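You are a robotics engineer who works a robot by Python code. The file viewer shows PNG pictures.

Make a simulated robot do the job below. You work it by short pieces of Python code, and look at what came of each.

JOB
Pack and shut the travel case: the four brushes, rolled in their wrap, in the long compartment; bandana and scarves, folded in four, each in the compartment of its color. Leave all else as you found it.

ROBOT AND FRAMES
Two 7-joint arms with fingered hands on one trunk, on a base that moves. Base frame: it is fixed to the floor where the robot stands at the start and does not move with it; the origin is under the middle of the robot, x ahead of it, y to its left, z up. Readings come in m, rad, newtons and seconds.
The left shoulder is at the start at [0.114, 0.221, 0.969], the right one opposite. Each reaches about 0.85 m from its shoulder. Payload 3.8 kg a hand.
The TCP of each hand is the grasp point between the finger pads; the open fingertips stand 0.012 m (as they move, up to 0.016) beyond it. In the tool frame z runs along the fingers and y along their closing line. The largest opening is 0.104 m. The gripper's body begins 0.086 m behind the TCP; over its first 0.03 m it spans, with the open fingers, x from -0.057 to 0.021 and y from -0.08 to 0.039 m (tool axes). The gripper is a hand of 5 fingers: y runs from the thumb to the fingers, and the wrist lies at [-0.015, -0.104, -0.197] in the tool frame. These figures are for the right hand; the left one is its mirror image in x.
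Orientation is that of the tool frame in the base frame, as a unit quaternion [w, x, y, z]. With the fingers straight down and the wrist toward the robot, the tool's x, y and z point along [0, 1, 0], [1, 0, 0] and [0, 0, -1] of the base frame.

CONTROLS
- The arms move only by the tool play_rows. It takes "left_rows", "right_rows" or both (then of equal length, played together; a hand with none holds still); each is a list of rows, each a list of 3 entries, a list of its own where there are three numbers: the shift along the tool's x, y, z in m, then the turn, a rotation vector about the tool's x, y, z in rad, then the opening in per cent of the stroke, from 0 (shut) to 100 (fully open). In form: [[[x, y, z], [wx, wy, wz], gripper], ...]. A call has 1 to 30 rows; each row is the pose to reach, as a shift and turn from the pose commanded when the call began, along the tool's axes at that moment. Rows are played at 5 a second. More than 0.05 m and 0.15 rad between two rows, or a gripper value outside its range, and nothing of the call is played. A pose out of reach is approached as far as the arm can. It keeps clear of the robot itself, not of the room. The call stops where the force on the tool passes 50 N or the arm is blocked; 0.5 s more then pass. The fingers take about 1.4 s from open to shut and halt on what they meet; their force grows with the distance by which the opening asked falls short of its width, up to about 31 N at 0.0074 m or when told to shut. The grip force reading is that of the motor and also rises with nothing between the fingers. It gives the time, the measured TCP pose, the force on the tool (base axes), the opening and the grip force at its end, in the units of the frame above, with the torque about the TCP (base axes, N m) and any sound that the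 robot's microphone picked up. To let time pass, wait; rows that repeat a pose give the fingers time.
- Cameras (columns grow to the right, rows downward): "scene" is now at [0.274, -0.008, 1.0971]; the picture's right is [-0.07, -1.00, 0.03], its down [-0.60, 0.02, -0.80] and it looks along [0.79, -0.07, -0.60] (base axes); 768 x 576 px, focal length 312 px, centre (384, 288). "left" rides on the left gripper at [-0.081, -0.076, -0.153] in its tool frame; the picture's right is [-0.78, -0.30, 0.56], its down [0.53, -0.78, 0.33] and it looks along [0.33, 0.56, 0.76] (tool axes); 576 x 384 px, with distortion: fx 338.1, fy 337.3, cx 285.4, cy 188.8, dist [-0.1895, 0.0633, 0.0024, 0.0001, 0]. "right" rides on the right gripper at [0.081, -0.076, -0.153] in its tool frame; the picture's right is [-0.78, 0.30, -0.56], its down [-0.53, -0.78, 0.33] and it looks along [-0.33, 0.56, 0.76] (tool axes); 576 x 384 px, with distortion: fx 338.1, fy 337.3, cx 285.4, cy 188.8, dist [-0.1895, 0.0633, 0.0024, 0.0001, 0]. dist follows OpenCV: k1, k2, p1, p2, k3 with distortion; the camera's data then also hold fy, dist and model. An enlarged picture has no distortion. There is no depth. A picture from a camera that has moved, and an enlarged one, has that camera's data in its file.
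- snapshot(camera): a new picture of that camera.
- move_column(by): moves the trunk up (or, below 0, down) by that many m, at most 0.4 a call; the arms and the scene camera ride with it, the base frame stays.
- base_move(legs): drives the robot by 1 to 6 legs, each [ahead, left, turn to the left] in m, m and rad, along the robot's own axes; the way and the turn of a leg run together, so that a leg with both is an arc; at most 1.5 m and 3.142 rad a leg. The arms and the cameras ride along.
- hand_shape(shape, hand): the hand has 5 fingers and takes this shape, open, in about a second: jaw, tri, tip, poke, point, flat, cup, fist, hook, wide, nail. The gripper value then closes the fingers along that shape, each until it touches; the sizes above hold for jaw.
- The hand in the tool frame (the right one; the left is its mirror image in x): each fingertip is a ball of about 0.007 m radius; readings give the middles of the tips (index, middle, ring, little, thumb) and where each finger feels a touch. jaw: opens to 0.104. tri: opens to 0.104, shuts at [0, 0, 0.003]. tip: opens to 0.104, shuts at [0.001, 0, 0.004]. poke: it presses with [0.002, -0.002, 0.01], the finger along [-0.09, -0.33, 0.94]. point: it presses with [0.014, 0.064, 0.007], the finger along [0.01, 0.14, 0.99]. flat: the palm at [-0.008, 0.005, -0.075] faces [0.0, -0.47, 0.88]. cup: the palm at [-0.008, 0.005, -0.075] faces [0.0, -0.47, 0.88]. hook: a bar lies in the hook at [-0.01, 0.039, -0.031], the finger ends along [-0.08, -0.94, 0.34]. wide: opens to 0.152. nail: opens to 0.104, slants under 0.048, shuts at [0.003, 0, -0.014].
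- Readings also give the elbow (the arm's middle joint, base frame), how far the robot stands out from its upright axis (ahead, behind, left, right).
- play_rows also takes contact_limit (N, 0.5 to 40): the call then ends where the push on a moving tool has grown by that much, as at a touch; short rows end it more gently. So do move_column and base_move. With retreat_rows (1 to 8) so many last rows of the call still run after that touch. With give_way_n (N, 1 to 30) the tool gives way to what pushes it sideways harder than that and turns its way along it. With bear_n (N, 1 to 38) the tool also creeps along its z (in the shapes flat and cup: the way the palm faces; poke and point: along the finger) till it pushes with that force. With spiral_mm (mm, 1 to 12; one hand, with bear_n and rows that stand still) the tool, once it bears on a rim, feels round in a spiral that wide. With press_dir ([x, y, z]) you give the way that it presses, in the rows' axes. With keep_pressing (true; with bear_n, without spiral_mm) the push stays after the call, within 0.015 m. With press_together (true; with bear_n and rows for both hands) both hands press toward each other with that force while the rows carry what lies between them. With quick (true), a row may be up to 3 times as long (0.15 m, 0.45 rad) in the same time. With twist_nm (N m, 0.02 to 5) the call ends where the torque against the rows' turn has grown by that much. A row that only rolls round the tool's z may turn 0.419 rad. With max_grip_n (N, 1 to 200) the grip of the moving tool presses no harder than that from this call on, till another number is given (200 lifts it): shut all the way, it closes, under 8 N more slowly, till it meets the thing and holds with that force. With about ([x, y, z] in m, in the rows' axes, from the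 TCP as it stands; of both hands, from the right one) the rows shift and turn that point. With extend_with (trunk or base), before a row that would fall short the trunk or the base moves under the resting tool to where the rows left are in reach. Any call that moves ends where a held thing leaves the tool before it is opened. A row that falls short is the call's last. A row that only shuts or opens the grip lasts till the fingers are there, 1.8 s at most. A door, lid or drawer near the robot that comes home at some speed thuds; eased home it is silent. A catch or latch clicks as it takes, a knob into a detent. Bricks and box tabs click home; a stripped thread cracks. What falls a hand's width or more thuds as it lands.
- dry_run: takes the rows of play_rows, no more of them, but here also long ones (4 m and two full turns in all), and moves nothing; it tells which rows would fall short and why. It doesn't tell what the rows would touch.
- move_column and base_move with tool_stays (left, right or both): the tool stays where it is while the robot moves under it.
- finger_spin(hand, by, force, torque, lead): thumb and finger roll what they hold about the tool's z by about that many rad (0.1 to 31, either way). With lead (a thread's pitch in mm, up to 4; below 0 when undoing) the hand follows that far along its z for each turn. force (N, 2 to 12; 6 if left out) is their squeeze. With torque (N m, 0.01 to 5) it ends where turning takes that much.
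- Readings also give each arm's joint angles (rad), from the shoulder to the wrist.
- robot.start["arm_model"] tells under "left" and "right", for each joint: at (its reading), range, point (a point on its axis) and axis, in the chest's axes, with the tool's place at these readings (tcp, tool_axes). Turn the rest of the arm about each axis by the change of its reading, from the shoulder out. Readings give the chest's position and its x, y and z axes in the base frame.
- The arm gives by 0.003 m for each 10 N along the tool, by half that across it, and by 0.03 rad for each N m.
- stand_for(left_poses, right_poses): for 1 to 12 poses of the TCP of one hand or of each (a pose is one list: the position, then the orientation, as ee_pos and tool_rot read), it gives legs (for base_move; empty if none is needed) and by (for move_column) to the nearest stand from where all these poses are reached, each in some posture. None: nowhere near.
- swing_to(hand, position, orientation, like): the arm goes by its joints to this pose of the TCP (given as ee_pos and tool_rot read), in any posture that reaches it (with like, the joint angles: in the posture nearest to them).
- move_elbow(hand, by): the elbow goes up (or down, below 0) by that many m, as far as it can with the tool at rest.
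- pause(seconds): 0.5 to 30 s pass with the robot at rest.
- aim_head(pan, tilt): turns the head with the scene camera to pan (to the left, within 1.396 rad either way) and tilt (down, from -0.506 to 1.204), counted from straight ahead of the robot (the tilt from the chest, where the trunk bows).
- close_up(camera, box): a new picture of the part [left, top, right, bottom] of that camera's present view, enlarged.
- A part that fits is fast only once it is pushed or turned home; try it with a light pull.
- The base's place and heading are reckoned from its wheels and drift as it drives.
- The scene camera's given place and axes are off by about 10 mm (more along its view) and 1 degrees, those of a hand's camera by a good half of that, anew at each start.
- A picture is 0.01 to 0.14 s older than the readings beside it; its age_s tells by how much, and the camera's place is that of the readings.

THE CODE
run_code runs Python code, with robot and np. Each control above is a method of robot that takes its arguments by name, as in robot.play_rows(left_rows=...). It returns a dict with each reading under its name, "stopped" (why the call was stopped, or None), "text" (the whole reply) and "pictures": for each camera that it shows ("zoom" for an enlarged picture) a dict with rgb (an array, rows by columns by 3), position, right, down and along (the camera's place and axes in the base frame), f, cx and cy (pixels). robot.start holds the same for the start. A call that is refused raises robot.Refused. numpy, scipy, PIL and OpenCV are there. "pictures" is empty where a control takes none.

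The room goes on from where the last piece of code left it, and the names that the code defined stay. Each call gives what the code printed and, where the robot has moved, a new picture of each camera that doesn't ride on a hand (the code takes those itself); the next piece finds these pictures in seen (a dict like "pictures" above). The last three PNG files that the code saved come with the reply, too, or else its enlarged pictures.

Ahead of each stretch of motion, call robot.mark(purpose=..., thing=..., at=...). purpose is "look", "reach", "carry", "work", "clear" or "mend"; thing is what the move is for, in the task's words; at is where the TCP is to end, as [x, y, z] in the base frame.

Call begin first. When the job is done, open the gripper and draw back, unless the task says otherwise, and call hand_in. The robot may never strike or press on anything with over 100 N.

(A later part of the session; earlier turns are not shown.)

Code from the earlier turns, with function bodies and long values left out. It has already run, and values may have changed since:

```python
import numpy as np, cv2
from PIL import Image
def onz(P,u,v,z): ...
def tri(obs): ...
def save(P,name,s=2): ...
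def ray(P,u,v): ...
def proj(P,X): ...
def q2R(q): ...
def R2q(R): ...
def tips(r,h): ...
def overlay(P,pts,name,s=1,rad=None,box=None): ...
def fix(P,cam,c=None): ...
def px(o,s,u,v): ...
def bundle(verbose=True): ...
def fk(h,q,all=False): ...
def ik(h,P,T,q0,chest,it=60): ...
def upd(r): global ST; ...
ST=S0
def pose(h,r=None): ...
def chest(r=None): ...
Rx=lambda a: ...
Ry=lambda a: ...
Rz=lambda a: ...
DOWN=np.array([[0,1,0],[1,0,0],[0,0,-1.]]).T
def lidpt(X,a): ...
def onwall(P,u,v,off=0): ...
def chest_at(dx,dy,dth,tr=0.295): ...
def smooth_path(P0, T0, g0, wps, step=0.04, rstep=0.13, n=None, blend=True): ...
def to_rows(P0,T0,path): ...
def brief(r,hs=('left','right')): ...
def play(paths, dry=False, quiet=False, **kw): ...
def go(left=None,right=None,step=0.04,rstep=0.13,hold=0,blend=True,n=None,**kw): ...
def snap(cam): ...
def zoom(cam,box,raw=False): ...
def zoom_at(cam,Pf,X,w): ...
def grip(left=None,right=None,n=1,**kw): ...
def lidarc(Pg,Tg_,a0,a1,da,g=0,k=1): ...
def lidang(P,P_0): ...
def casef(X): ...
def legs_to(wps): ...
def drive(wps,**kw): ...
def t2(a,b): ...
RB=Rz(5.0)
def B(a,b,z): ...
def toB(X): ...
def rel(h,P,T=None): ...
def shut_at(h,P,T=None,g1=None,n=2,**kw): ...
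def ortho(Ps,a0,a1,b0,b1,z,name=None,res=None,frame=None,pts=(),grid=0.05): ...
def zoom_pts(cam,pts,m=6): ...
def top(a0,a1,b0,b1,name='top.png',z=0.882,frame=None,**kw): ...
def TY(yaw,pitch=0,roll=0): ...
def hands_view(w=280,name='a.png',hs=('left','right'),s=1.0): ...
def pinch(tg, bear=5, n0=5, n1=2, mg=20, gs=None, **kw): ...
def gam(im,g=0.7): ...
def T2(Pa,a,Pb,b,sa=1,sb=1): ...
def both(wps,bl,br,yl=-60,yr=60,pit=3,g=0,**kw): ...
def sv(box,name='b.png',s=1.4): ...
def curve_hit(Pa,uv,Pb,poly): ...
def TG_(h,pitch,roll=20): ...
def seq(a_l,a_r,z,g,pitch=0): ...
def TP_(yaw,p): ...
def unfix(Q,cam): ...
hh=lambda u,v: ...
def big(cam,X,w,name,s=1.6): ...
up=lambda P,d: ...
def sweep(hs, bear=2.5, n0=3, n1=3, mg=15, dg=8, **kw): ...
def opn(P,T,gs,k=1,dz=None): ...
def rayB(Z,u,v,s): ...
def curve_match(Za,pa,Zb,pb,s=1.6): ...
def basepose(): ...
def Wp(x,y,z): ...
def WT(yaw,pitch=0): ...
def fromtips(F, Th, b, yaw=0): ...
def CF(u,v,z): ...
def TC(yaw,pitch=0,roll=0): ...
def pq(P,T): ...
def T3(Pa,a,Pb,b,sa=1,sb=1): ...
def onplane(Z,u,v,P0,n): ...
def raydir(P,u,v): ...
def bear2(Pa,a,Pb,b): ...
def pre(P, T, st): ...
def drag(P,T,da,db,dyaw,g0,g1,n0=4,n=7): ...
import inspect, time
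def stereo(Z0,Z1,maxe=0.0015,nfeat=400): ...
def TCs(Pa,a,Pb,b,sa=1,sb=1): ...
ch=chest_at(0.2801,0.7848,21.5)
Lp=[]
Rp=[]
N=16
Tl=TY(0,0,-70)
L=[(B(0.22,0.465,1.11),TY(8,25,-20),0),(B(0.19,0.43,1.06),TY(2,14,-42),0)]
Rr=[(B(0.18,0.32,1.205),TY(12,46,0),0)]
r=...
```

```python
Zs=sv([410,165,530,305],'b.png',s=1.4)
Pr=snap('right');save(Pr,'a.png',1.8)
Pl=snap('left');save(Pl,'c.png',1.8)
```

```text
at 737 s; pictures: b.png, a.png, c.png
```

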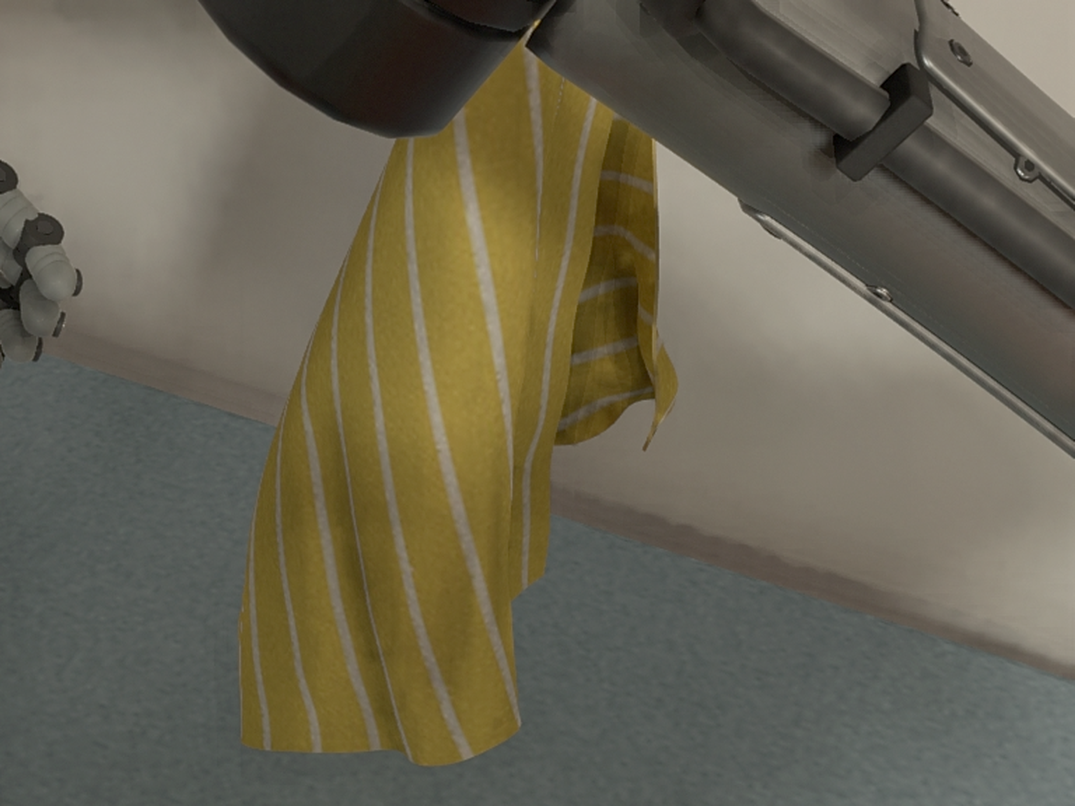

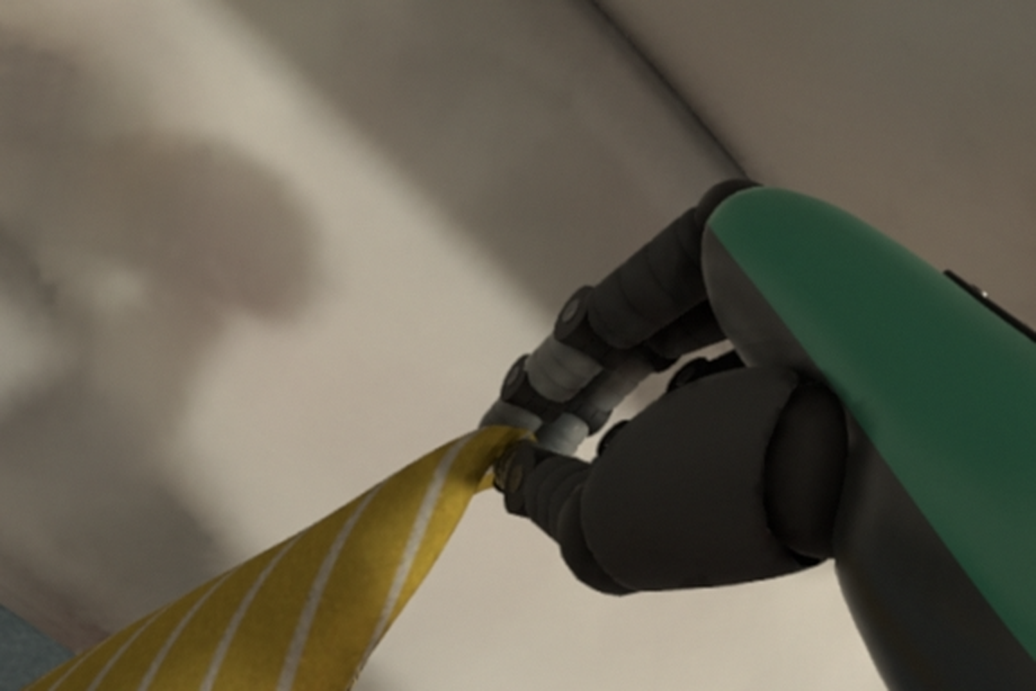

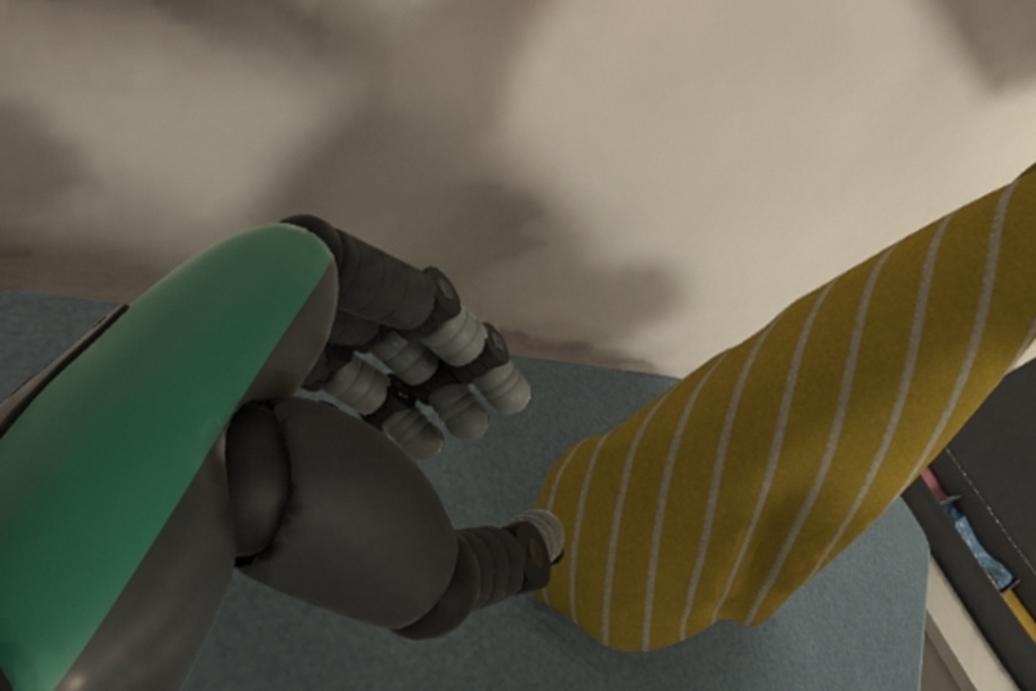

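```python
qr=np.array(ST['right_joint angles']);ql=np.array(ST['left_joint angles']);TR=pose('right')[1]
for z in (1.0,0.98,0.96,0.94): print(z,'c1',np.round(toB(onz(Zs,645/1.4,450/1.4,z)),3),'c4',np.round(toB(onz(Zs,545/1.4,577/1.4,z)),3),'bulge',np.round(toB(onz(Zs,520/1.4,728/1.4,z)),3))
for d in (0,-20,-35,-50):
  for P in (B(0.18,0.32,1.205),B(0.2,0.40,1.205)):
    for nm,T in (('same',Rz(d)@TR),('p25',Rz(d)@TY(8,25,0))):
        q,e,el=ik('right',P,T,qr,ch);print(d,nm,np.round(toB(P),2),np.round(q,2),round(e,3),el)
for psi in (45,65,85):
  for P in (B(0.21,0.28,0.98),B(0.22,0.36,0.98)):
    q,e,el=ik('left',P,Rz(psi)@TY(0,0,-70),ql,ch);print('L',psi,np.round(toB(P),2),np.round(q,2),round(e,3),el)
```

```text
1.0 c1 [0.227 0.278 1.   ] c4 [0.153 0.285 1.   ] bulge [0.09  0.269 1.   ]
0.98 c1 [0.254 0.282 0.98 ] c4 [0.176 0.289 0.98 ] bulge [0.11  0.273 0.98 ]
0.96 c1 [0.282 0.287 0.96 ] c4 [0.199 0.294 0.96 ] bulge [0.13  0.277 0.96 ]
0.94 c1 [0.309 0.291 0.94 ] c4 [0.223 0.298 0.94 ] bulge [0.15 0.28 0.94]
0 same [0.18 0.32 1.21] [ 1.21  0.18 -1.04  1.9  -0.24 -1.73  0.9 ] 0.0 [0.6523 0.6635 1.1121]
0 p25 [0.18 0.32 1.21] [ 1.26  0.03 -0.83  1.72 -0.   -1.9   0.84] 0.0 [0.645  0.7036 1.1307]
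0 same [0.2  0.4  1.21] [ 1.3  -0.04 -1.08  1.54 -0.27 -1.61  0.96] 0.0 [0.6347 0.7278 1.1358]
0 p25 [0.2  0.4  1.21] [ 1.37 -0.18 -0.87  1.33 -0.05 -1.74  0.89] 0.0 [0.6218 0.7605 1.1633]
-20 same [0.18 0.32 1.21] [ 1.28 -0.03 -1.09  1.62 -0.44 -1.99  0.96] 0.0 [0.6345 0.7252 1.1313]
-20 p25 [0.18 0.32 1.21] [ 1.14 -0.33 -0.64  1.48 -0.64 -1.98  0.74] 0.0 [0.5793 0.7854 1.1106]
-20 same [0.2  0.4  1.21] [ 1.39 -0.28 -1.11  1.16 -0.42 -1.83  1.07] 0.0 [0.5996 0.788  1.1659]
-20 p25 [0.2  0.4  1.21] [ 1.48 -0.38 -0.86  0.98 -0.22 -1.88  1.09] 0.0 [0.5873 0.8059 1.1966]
-35 same [0.18 0.32 1.21] [ 1.14 -0.32 -0.87  1.32 -0.92 -1.98  0.84] 0.0 [0.5768 0.7869 1.109 ]
-35 p25 [0.18 0.32 1.21] [ 1.17 -0.38 -0.62  1.29 -0.78 -1.99  0.88] 0.031 [0.5737 0.7968 1.1225]
-35 same [0.2  0.4  1.21] [ 1.71 -0.38 -1.48  0.81  0.11 -1.98  1.39] 0.018 [0.5778 0.8107 1.267 ]
-35 p25 [0.2  0.4  1.21] [ 1.86 -0.38 -1.46  0.67  0.58 -1.92  1.51] 0.017 [0.5702 0.8078 1.2997]
-50 same [0.18 0.32 1.21] [ 1.14 -0.38 -0.79  1.16 -1.09 -1.99  0.9 ] 0.039 [0.5667 0.7979 1.1126]
-50 p25 [0.18 0.32 1.21] [ 1.27 -0.38 -0.61  1.06 -0.77 -1.99  1.07] 0.075 [0.5818 0.7998 1.1478]
-50 same [0.2  0.4  1.21] [ 1.93 -0.38 -1.85  0.79  0.67 -1.99  1.61] 0.061 [0.5745 0.8085 1.2866]
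-50 p25 [0.2  0.4  1.21] [ 1.96 -0.38 -1.68  0.67  0.88 -1.99  1.71] 0.05 [0.5708 0.808  1.2978]
L 45 [0.21 0.28 0.98] [ 0.26  0.06 -0.45  1.81  0.01 -0.66  1.49] 0.0 [0.3008 1.0365 0.9385]
L 45 [0.22 0.36 0.98] [ 0.34  0.27 -0.4   1.76  0.27 -0.61  1.46] 0.0 [0.2985 1.102  0.9541]
L 65 [0.21 0.28 0.98] [ 0.07 -0.36 -0.37  1.79 -0.71 -0.65  1.71] 0.0 [0.2951 0.9074 0.951 ]
L 65 [0.22 0.36 0.98] [ 0.18 -0.17 -0.27  1.8  -0.43 -0.68  1.63] 0.0 [0.3032 0.9713 0.9387]
L 85 [0.21 0.28 0.98] [ 0.17 -0.38 -0.53  1.61 -1.26 -0.98  2.31] 0.0 [0.3201 0.9064 0.9589]
L 85 [0.22 0.36 0.98] [ 0.17 -0.38 -0.32  1.68 -1.13 -0.81  2.13] 0.0 [0.3211 0.9126 0.9571]
at 737 s; pictures: none, as the robot has not moved
```

```python
def TA(az,p,roll=0): return RB@Rz(az)@Ry(-p)@Rz(roll)@DOWN
q=qr.copy()
W=[(B(0.16,0.31,1.235),TA(45,54),0),(B(0.11,0.30,1.25),TA(90,58),0),(B(0.07,0.29,1.25),TA(125,58),0),(B(0.05,0.28,1.25),TA(150,58),0),(B(0.04,0.27,1.25),TA(170,58),0)]
for P,T,g in W:
    q,e,el=ik('right',P,T,q,ch);print(np.round(q,2),round(e,3),el)
r=go(right=W[:4],step=0.03,rstep=0.12,dry=True)
```

```text
[ 1.02  0.6  -0.78  2.18  0.23 -0.94  0.83] 0.0 [0.6459 0.5319 1.0901]
[ 1.08  0.79 -0.75  1.91  2.14 -0.55 -0.72] 0.0 [0.6439 0.4823 1.1214]
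[ 1.15  0.48 -0.67  1.47  2.48 -1.27 -1.04] 0.0 [0.6624 0.5697 1.1143]
[ 1.3   0.25 -0.73  1.08  2.62 -1.75 -1.11] 0.0 [0.6685 0.6434 1.1462]
[ 1.44  0.16 -0.94  0.9   2.84 -1.99 -1.18] 0.019 [0.6673 0.6754 1.1785]
every row is in reach
right fingertips at the last pose, as now bent (base frame): [[0.661, 0.948, 1.252], [0.667, 0.962, 1.253], [0.679, 0.975, 1.249], [0.693, 0.984, 1.259], [0.67, 0.951, 1.247]]
at 737 s; pictures: scene
```

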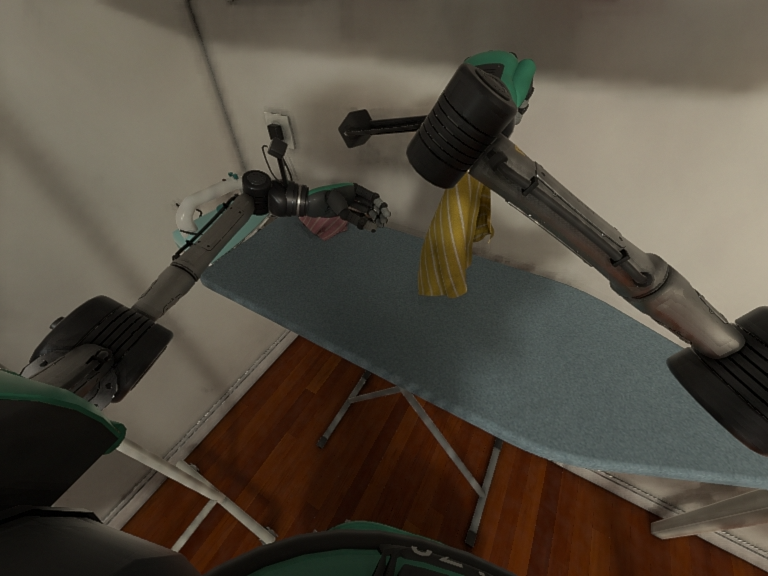

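```python
r=go(right=W[:3],left=[(B(0.12,0.50,1.05),Tl,40)],step=0.03,rstep=0.11,max_grip_n=20)
S=snap('scene');save(S,'s.png',1.5)
Zl=big('left',B(0.07,0.33,1.03),450,'a.png',s=1.8)
```

```text
t 741.0 stopped: None 
  left [0.7171, 1.1719, 1.0499] F [-0.1, 0.3, -0.2] w 0.0403 gf 0.0 q [0.691, 0.787, -0.389, 1.342, 2.054, -1.159, 0.112] el [0.2877, 1.2447, 1.0629] []
  right [0.6891, 0.9595, 1.2473] F [-0.5, -0.4, -0.5] w 0.0007 gf 19.8 q [1.152, 0.506, -0.689, 1.466, 2.512, -1.269, -1.068] el [0.6587, 0.5654, 1.1167] []
  NOTE: left joints allow a turn about the tool's z of: [1.047, -2.094] | right joints allow a turn about the tool's z of: [4.189, -1.047]
at 743 s; pictures: scene, s.png, a.png
```

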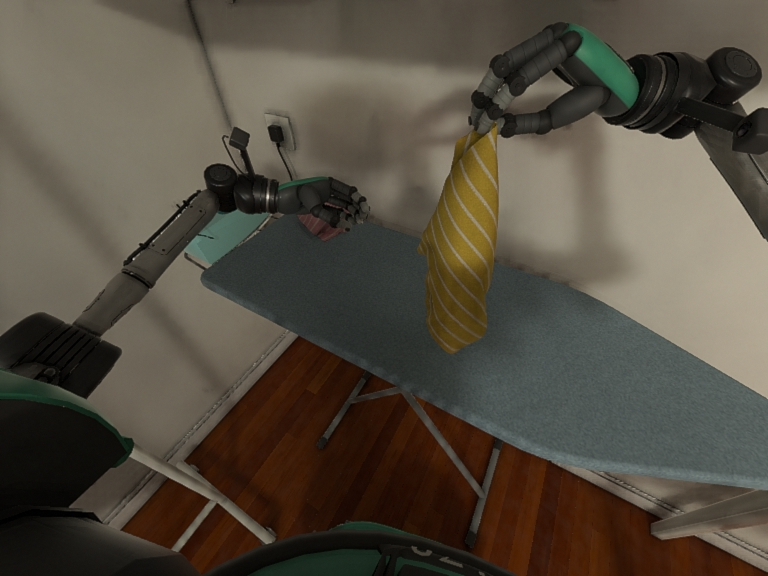

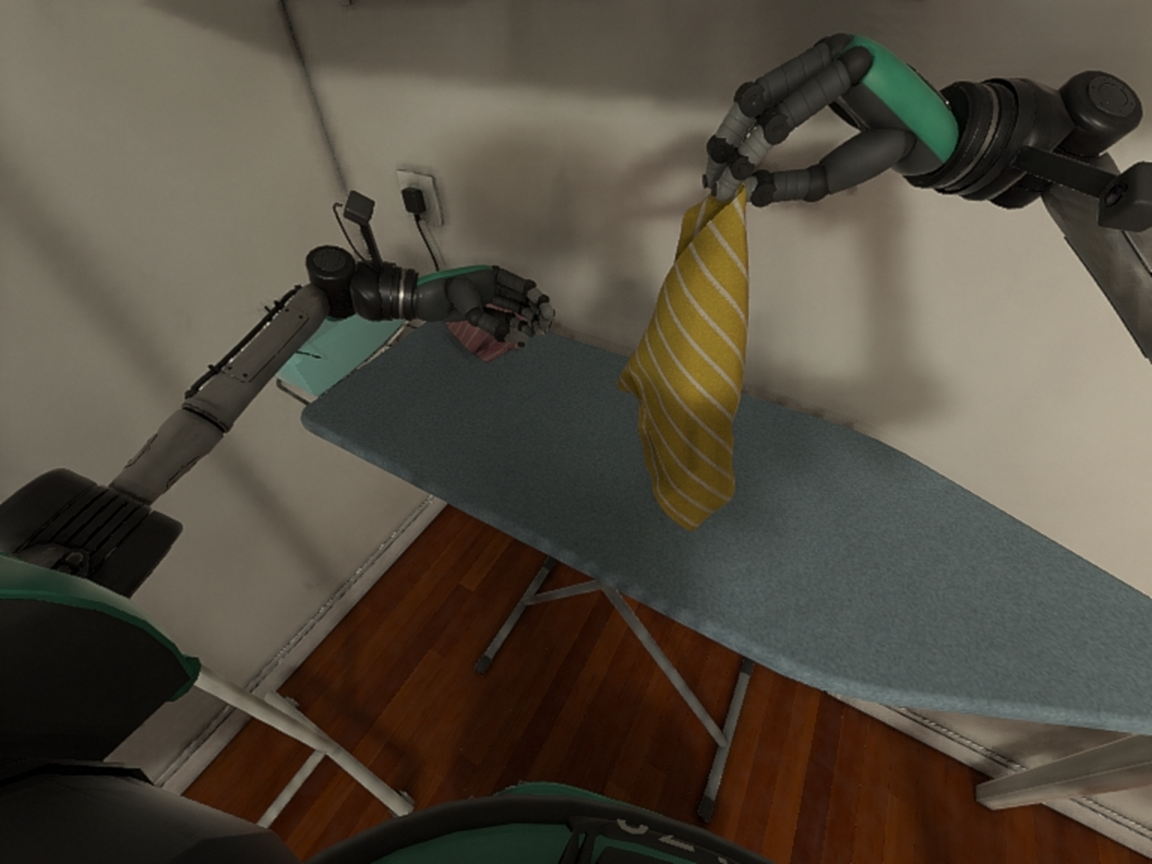

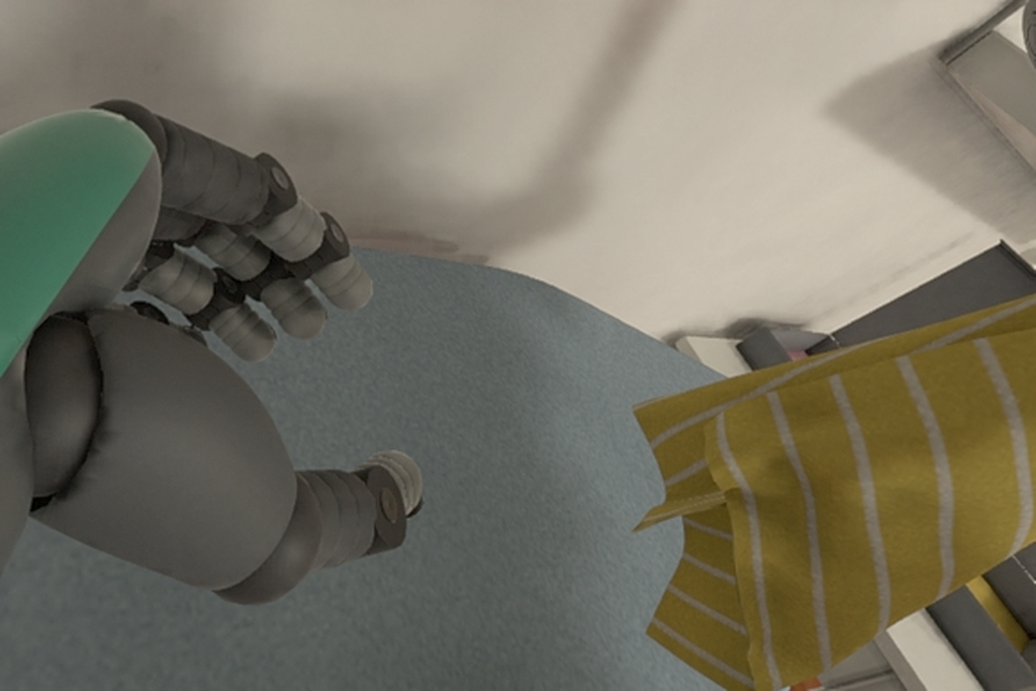

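```python
Zs=sv([395,190,495,300],'b.png',s=1.4)
Zl=big('left',B(0.07,0.34,1.02),260,'a.png',s=1.8)
```

```text
at 747 s; pictures: b.png, a.png
```

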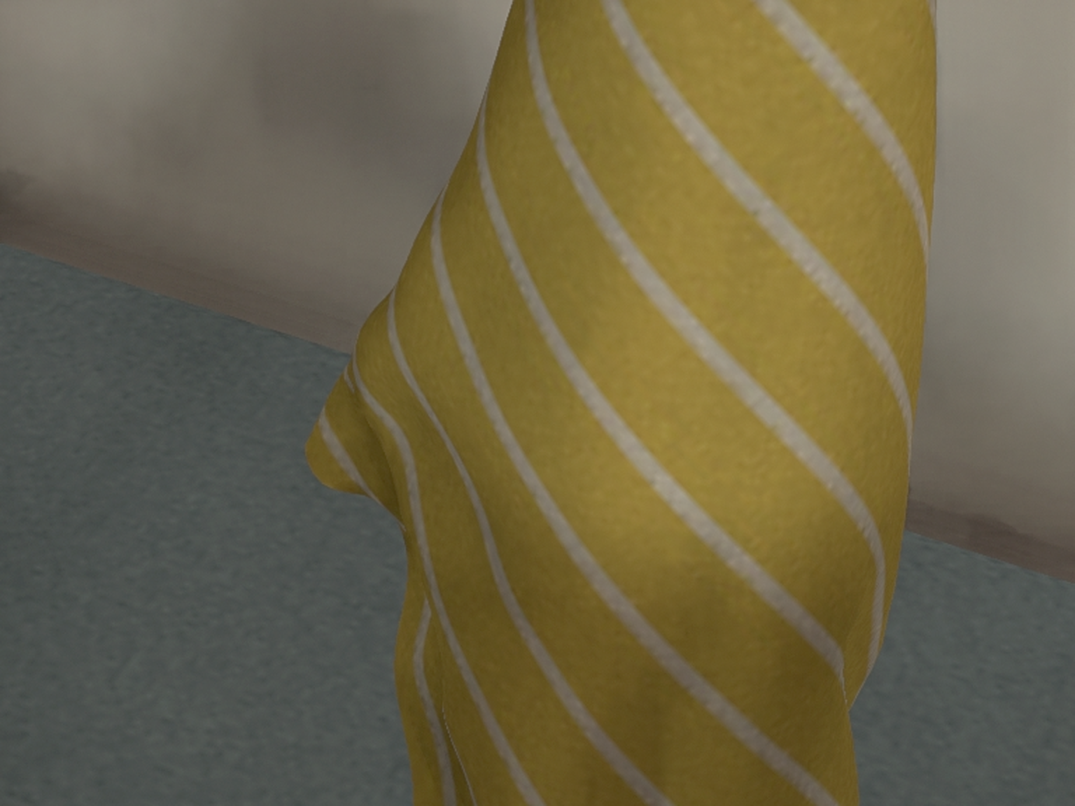

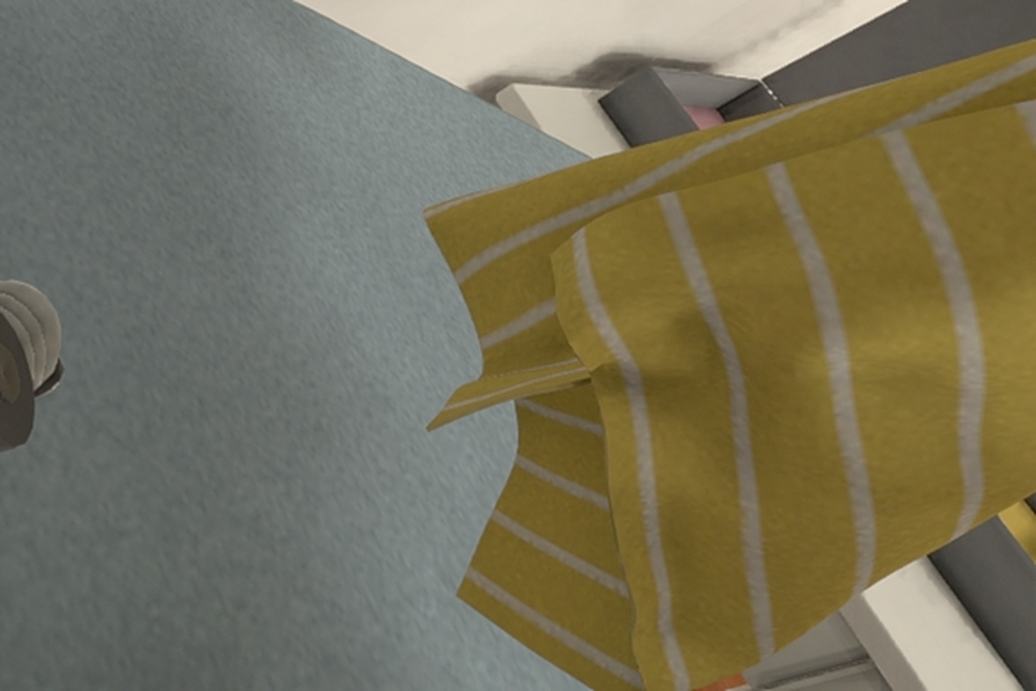

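```python
Zl0=Zl
r=go(left=[(B(0.125,0.44,1.02),Tl,40)],step=0.03)
Zl=big('left',B(0.09,0.35,1.02),330,'a.png',s=1.8)
Zs=sv([385,200,485,300],'b.png',s=1.4)
```

```text
t 747.9 stopped: None 
  left [0.7308, 1.1139, 1.0213] F [-0.3, -0.9, -0.6] w 0.0403 gf 0.0 q [0.623, 0.726, -0.436, 1.447, 1.979, -1.031, 0.155] el [0.2865, 1.224, 1.0411] []
  NOTE: left joints allow a turn about the tool's z of: [1.222, -2.269]
at 749 s; pictures: scene, a.png, b.png
```

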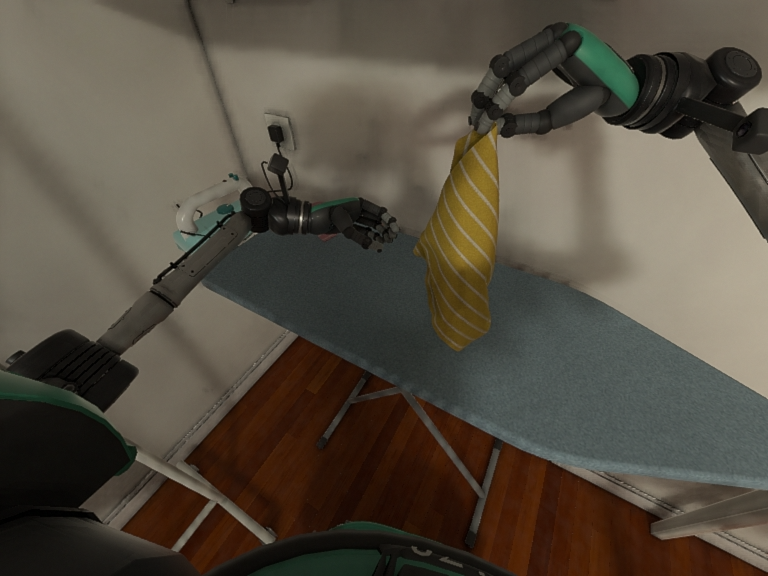

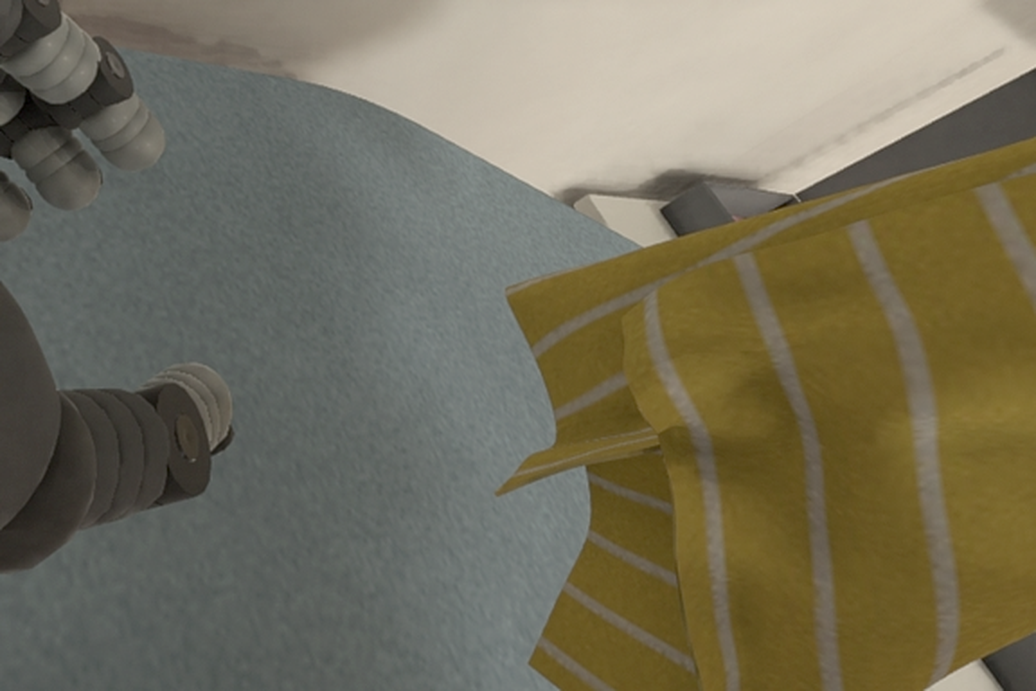

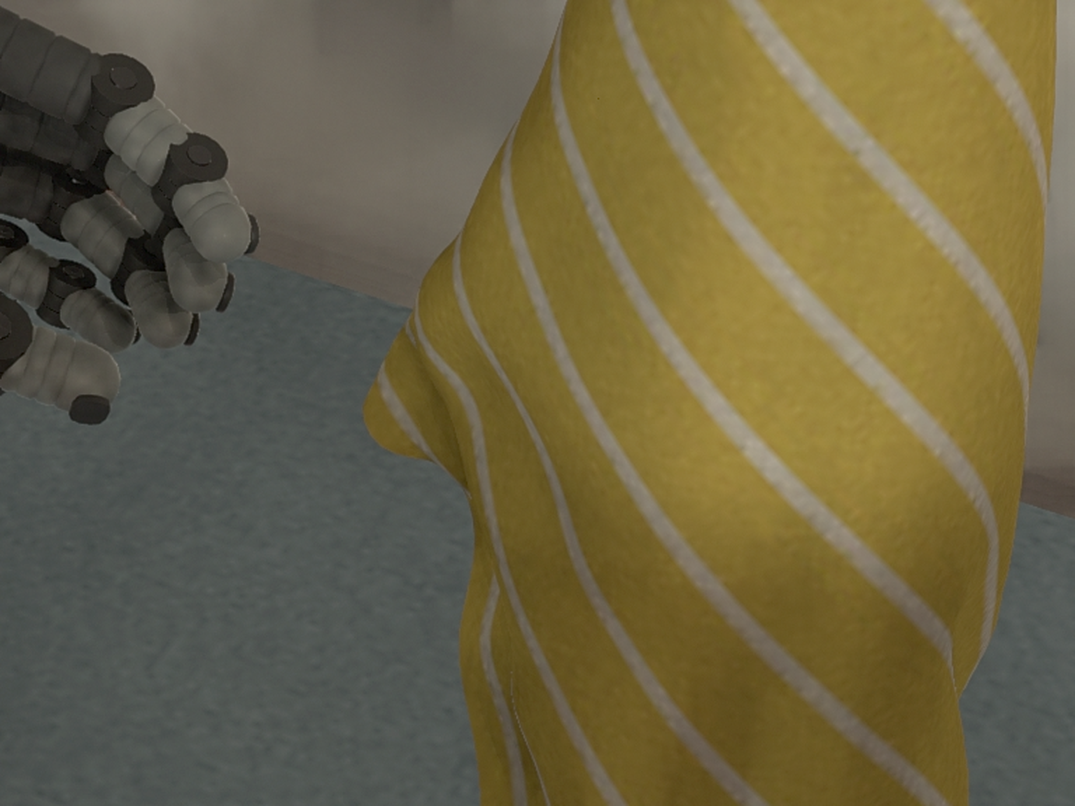

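```python
for k,(a,b) in {'panel corner':((555,258),(623,320)),'s1 end':((580,228),(653,290)),'s2 end':((668,194),(742,254)),'s3 end':((776,164),(858,222)),'kink':((592,370),(660,430)),'tip':((427,430),(496,495)),'c4':((424,212),(506,290)),'c2':((457,595),(528,661)),'s1kink':((630,365),(700,425))}.items(): print(k,T2(Zl0,a,Zl,b,1.8,1.8))
print(T2(Zs,(366,420),Zl,(642,412),1.4,1.8),T2(Zs,(383,378),Zl,(690,408),1.4,1.8))
```

```text
panel corner (array([0.0747, 0.4448, 1.1042]), [array([-0.8, -0.1]), array([0.9, 0.1])])
s1 end (array([0.0814, 0.4176, 1.098 ]), [array([-0.4, -0.2]), array([0.4, 0.2])])
s2 end (array([0.0863, 0.3824, 1.0996]), [array([-1.9, -1.2]), array([2.1, 1.3])])
s3 end (array([0.086 , 0.3612, 1.1111]), [array([-1.9, -1.6]), array([2.1, 1.7])])
kink (array([0.0594, 0.4801, 1.1174]), [array([-4.4, -8.3]), array([ 6.5, 12.5])])
tip (array([0.0791, 0.2912, 0.9758]), [array([-0.9, -1.2]), array([0.9, 1.2])])
c4 (array([0.1384, 0.2507, 0.9881]), [array([ 1.4, -0.9]), array([-1.3,  0.8])])
c2 (array([0.0403, 0.2913, 0.9608]), [array([0.7, 0.3]), array([-0.6, -0.3])])
s1kink (array([0.0643, 0.4075, 1.0888]), [array([-2.5, -5.7]), array([2.9, 6.5])])
(array([0.0746, 0.3573, 1.058 ]), [array([ 3.3, -4.8]), array([-1.1,  4.2])]) (array([0.0735, 0.3551, 1.0673]), [array([-1.4,  2.1]), array([ 0.5, -1.8])])
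at 749 s; pictures: none, as the robot has not moved
```

```python
qr=np.array(ST['right_joint angles']);ql=np.array(ST['left_joint angles'])
for az,P in [(155,B(0.06,0.28,1.25)),(165,B(0.05,0.26,1.25)),(165,B(0.03,0.25,1.22)),(175,B(0.03,0.22,1.22))]:
    q,e,el=ik('right',P,TA(az,58),qr,ch);print('R',az,np.round(q,2),round(e,3),el)
for psi in (-20,-35,-50):
  for roll in (-70,-55):
    q,e,el=ik('left',B(0.03,0.33,1.04),Rz(psi)@TY(0,0,roll),ql,ch);print('L',psi,roll,np.round(q,2),round(e,3),el)
G=pose('right')[0]
for uv in [(623,320),(653,290),(742,254),(858,222),(988,186)]:
    o,d=ray(Zl,uv[0]/1.8,uv[1]/1.8);print(uv,[(np.round(toB(o+d*t),3).tolist(),round(float(np.linalg.norm(o+d*t-G)),3)) for t in (0.24,0.26,0.28,0.30)])
```

```text
R 155 [ 1.39  0.17 -0.78  0.88  2.65 -1.89 -1.16] 0.0 [0.6677 0.6683 1.1682]
R 165 [ 1.45  0.19 -0.95  0.87  2.84 -1.99 -1.2 ] 0.008 [0.6707 0.6657 1.1826]
R 165 [ 1.29  0.2  -0.79  1.01  2.7  -1.98 -1.14] 0.0 [0.6641 0.6575 1.1414]
R 175 [ 1.29  0.29 -0.89  1.15  2.84 -1.99 -1.14] 0.03 [0.6688 0.6329 1.1407]
L -20 -70 [ 0.53  0.77 -0.48  1.77  2.03 -1.14  0.19] 0.0 [0.2689 1.2253 1.0349]
L -20 -55 [ 0.63  0.84 -0.55  1.88  1.85 -1.12  0.26] 0.0 [0.2728 1.2431 1.0598]
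L -35 -70 [ 0.71  0.63 -0.57  1.53  2.08 -1.44  0.06] 0.0 [0.3241 1.2114 1.0394]
L -35 -55 [ 0.77  0.7  -0.6   1.66  1.93 -1.39  0.06] 0.0 [0.3217 1.2266 1.0571]
L -50 -70 [ 0.88  0.49 -0.66  1.27  2.1  -1.71 -0.06] 0.0 [0.3783 1.1911 1.0546]
L -50 -55 [ 0.91  0.56 -0.68  1.43  1.98 -1.63 -0.11] 0.0 [0.3702 1.2067 1.0664]
(623, 320) [([0.096, 0.332, 1.055], 0.199), ([0.1, 0.314, 1.047], 0.204), ([0.103, 0.296, 1.039], 0.211), ([0.107, 0.278, 1.031], 0.219)]
(653, 290) [([0.099, 0.329, 1.063], 0.191), ([0.103, 0.311, 1.056], 0.195), ([0.107, 0.293, 1.049], 0.202), ([0.111, 0.274, 1.042], 0.21)]
(742, 254) [([0.098, 0.323, 1.081], 0.172), ([0.102, 0.304, 1.076], 0.175), ([0.106, 0.285, 1.07], 0.181), ([0.109, 0.266, 1.064], 0.188)]
(858, 222) [([0.094, 0.317, 1.102], 0.15), ([0.098, 0.297, 1.098], 0.152), ([0.101, 0.278, 1.094], 0.157), ([0.104, 0.259, 1.09], 0.163)]
(988, 186) [([0.09, 0.313, 1.123], 0.129), ([0.093, 0.293, 1.12], 0.129), ([0.096, 0.273, 1.118], 0.132), ([0.099, 0.254, 1.116], 0.139)]
at 749 s; pictures: none, as the robot has not moved
```

```python
Za=sv([400,105,530,265],'a.png',s=1.5)
Zb=sv([400,235,510,360],'b.png',s=1.5)
Pl=snap('left');Zc=zoom('left',[400,200,560,330]);Image.fromarray(gam(Zc['rgb'])).resize((1152,768),Image.LANCZOS).save('c.png')
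```

```text
at 749 s; pictures: a.png, b.png, c.png
```

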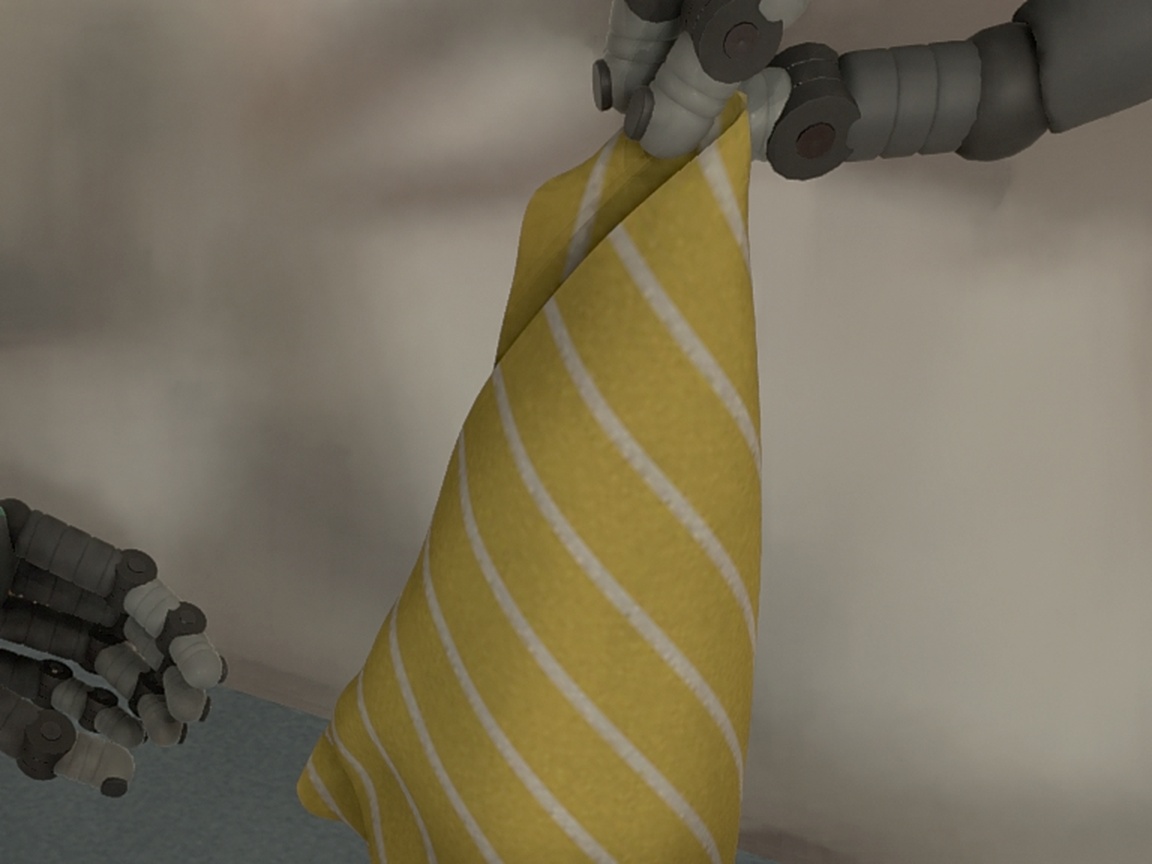

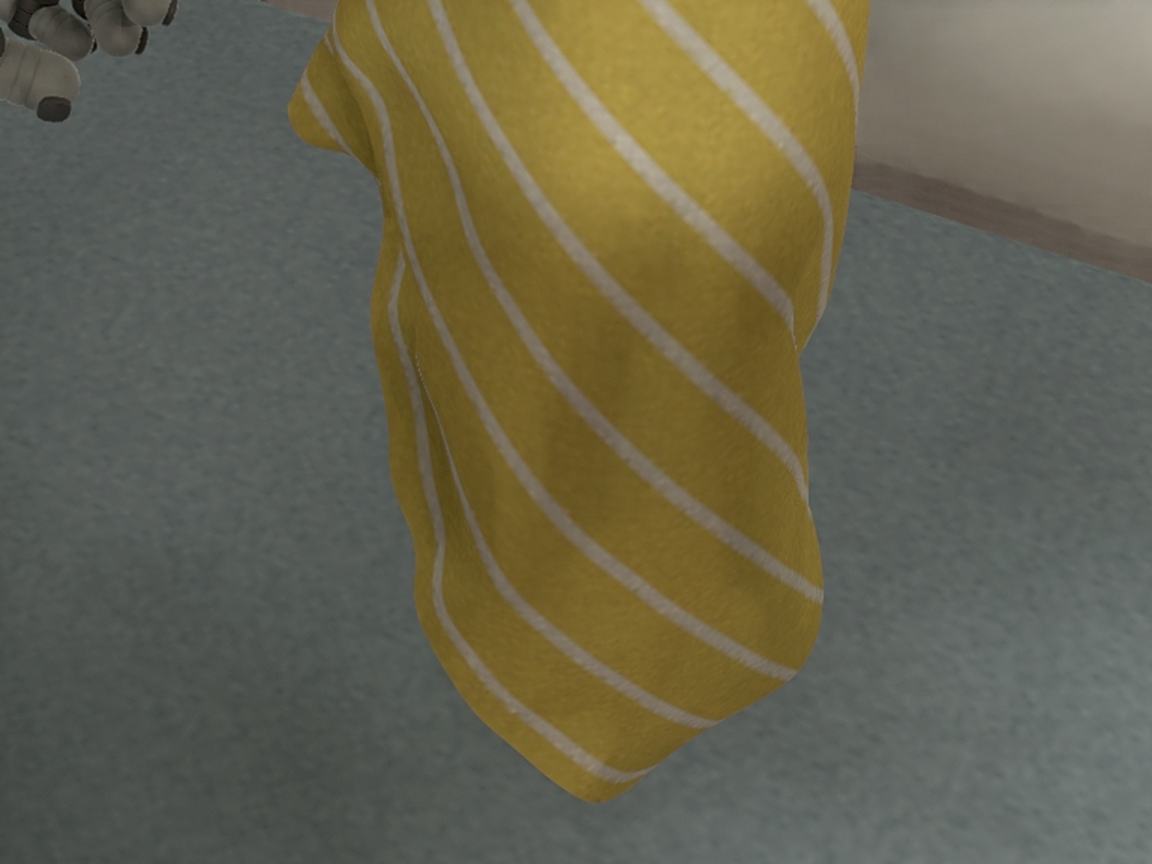

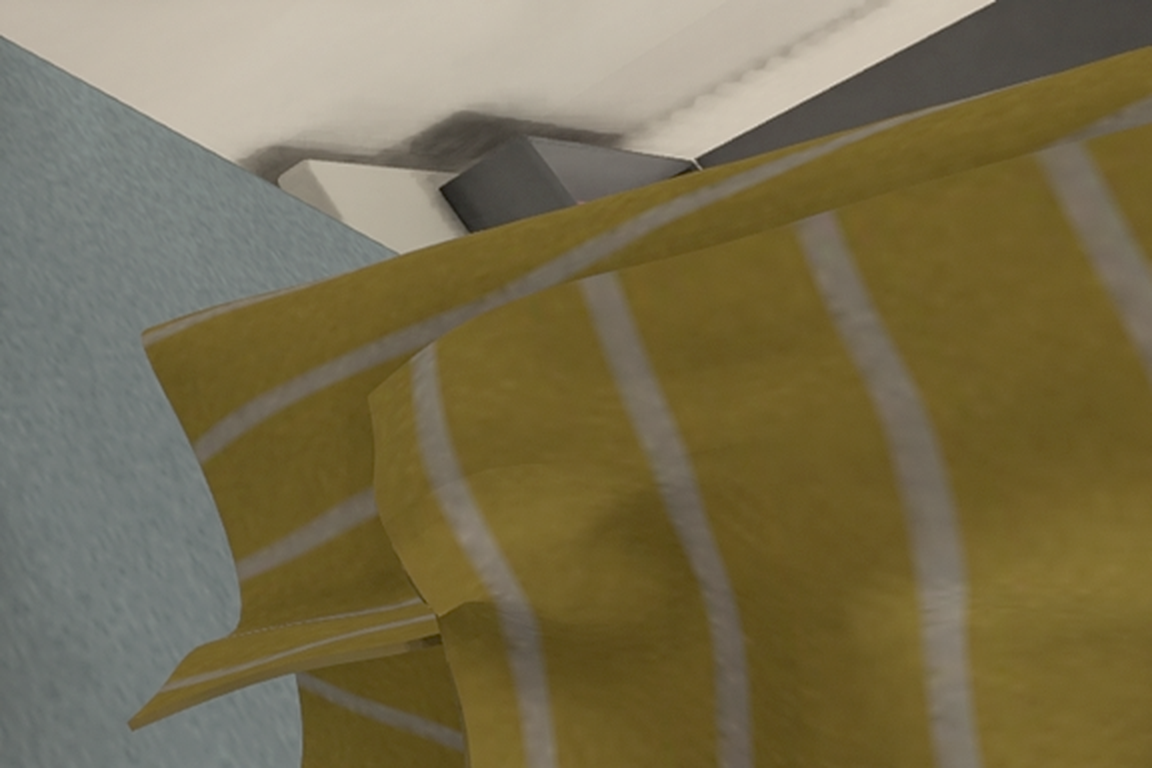

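```python
Tl2=Rz(-45)@TY(0,0,-68)
L=[(B(0.13,0.40,1.045),Tl2,45)];Rr=[(B(0.045,0.27,1.235),TA(160,58),0)]
r=go(left=L,right=Rr,step=0.03,rstep=0.09,dry=True)
if 'every row' in r['text']:
    r=go(left=L,right=Rr,step=0.03,rstep=0.09,max_grip_n=20)
    time.sleep(2)
    Zl=big('left',B(0.05,0.33,1.03),330,'a.png',s=1.8)
    Zs=sv([375,200,515,340],'b.png',s=1.4)
```

```text
left hand would fall short: row 10 (row 10: the arm is stretched; short by 0.004 m and 0.07 rad; the last pose is in reach with the trunk moved by -0.15 m; with extend_with the robot looks for a place from which the rows are in reach)
left fingertips at the last pose, as now bent (base frame): [[0.753, 1.055, 1.048], [0.758, 1.06, 1.032], [0.765, 1.067, 1.018], [0.777, 1.079, 1.008], [0.714, 1.093, 1.043]]
right fingertips at the last pose, as now bent (base frame): [[0.657, 0.938, 1.238], [0.658, 0.953, 1.241], [0.668, 0.968, 1.237], [0.682, 0.98, 1.246], [0.665, 0.944, 1.235]]
at 749 s; pictures: scene
```

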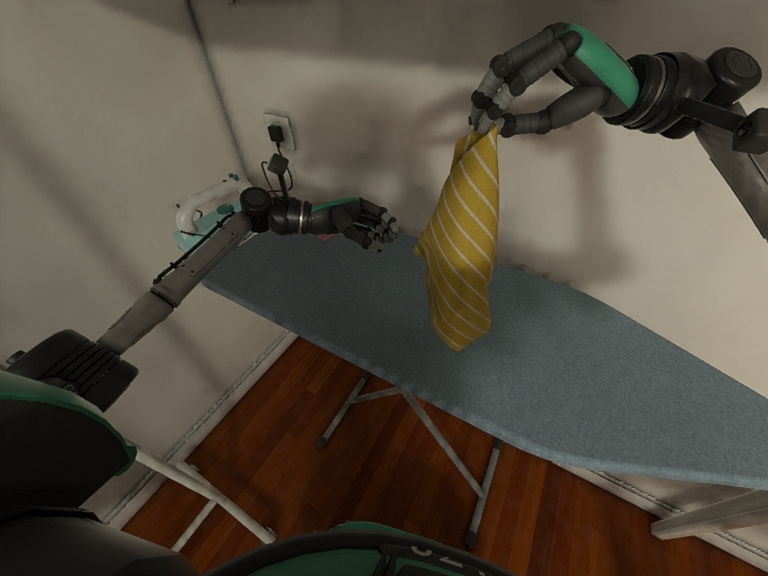

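```python
Tl2=Rz(-42)@TY(0,0,-68)
L=[(B(0.105,0.39,1.045),Tl2,45)];Rr=[(B(0.045,0.27,1.235),TA(160,58),0)]
r=go(left=L,right=Rr,step=0.03,rstep=0.09,dry=True)
if 'every row' in r['text']:
    r=go(left=L,right=Rr,step=0.03,rstep=0.09,max_grip_n=20)
    time.sleep(2)
    Zl=big('left',B(0.05,0.33,1.03),330,'a.png',s=1.8)
    Zs=sv([375,200,515,340],'b.png',s=1.4)
```

```text
every row is in reach
left fingertips at the last pose, as now bent (base frame): [[0.73, 1.044, 1.048], [0.735, 1.049, 1.032], [0.741, 1.057, 1.018], [0.753, 1.069, 1.008], [0.689, 1.08, 1.043]]
right fingertips at the last pose, as now bent (base frame): [[0.657, 0.938, 1.238], [0.658, 0.953, 1.241], [0.668, 0.968, 1.237], [0.682, 0.98, 1.246], [0.665, 0.944, 1.235]]
t 751.2 stopped: None 
  left [0.7131, 1.0657, 1.0446] F [0.3, 0.6, 0.0] w 0.0453 gf 0.0 q [1.133, 0.36, -0.644, 0.744, 1.997, -1.805, -0.237] el [0.4289, 1.1803, 1.1043] []
  right [0.6626, 0.9405, 1.2354] F [0.4, -0.5, -0.5] w 0.0007 gf 19.8 q [1.328, 0.145, -0.71, 0.922, 2.621, -1.957, -1.126] el [0.6606, 0.6742, 1.1506] []
  NOTE: left joints allow a turn about the tool's z of: [0.349, -1.745] | right joints allow a turn about the tool's z of: [3.491, 0.0]
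at 754 s; pictures: scene, a.png, b.png
```

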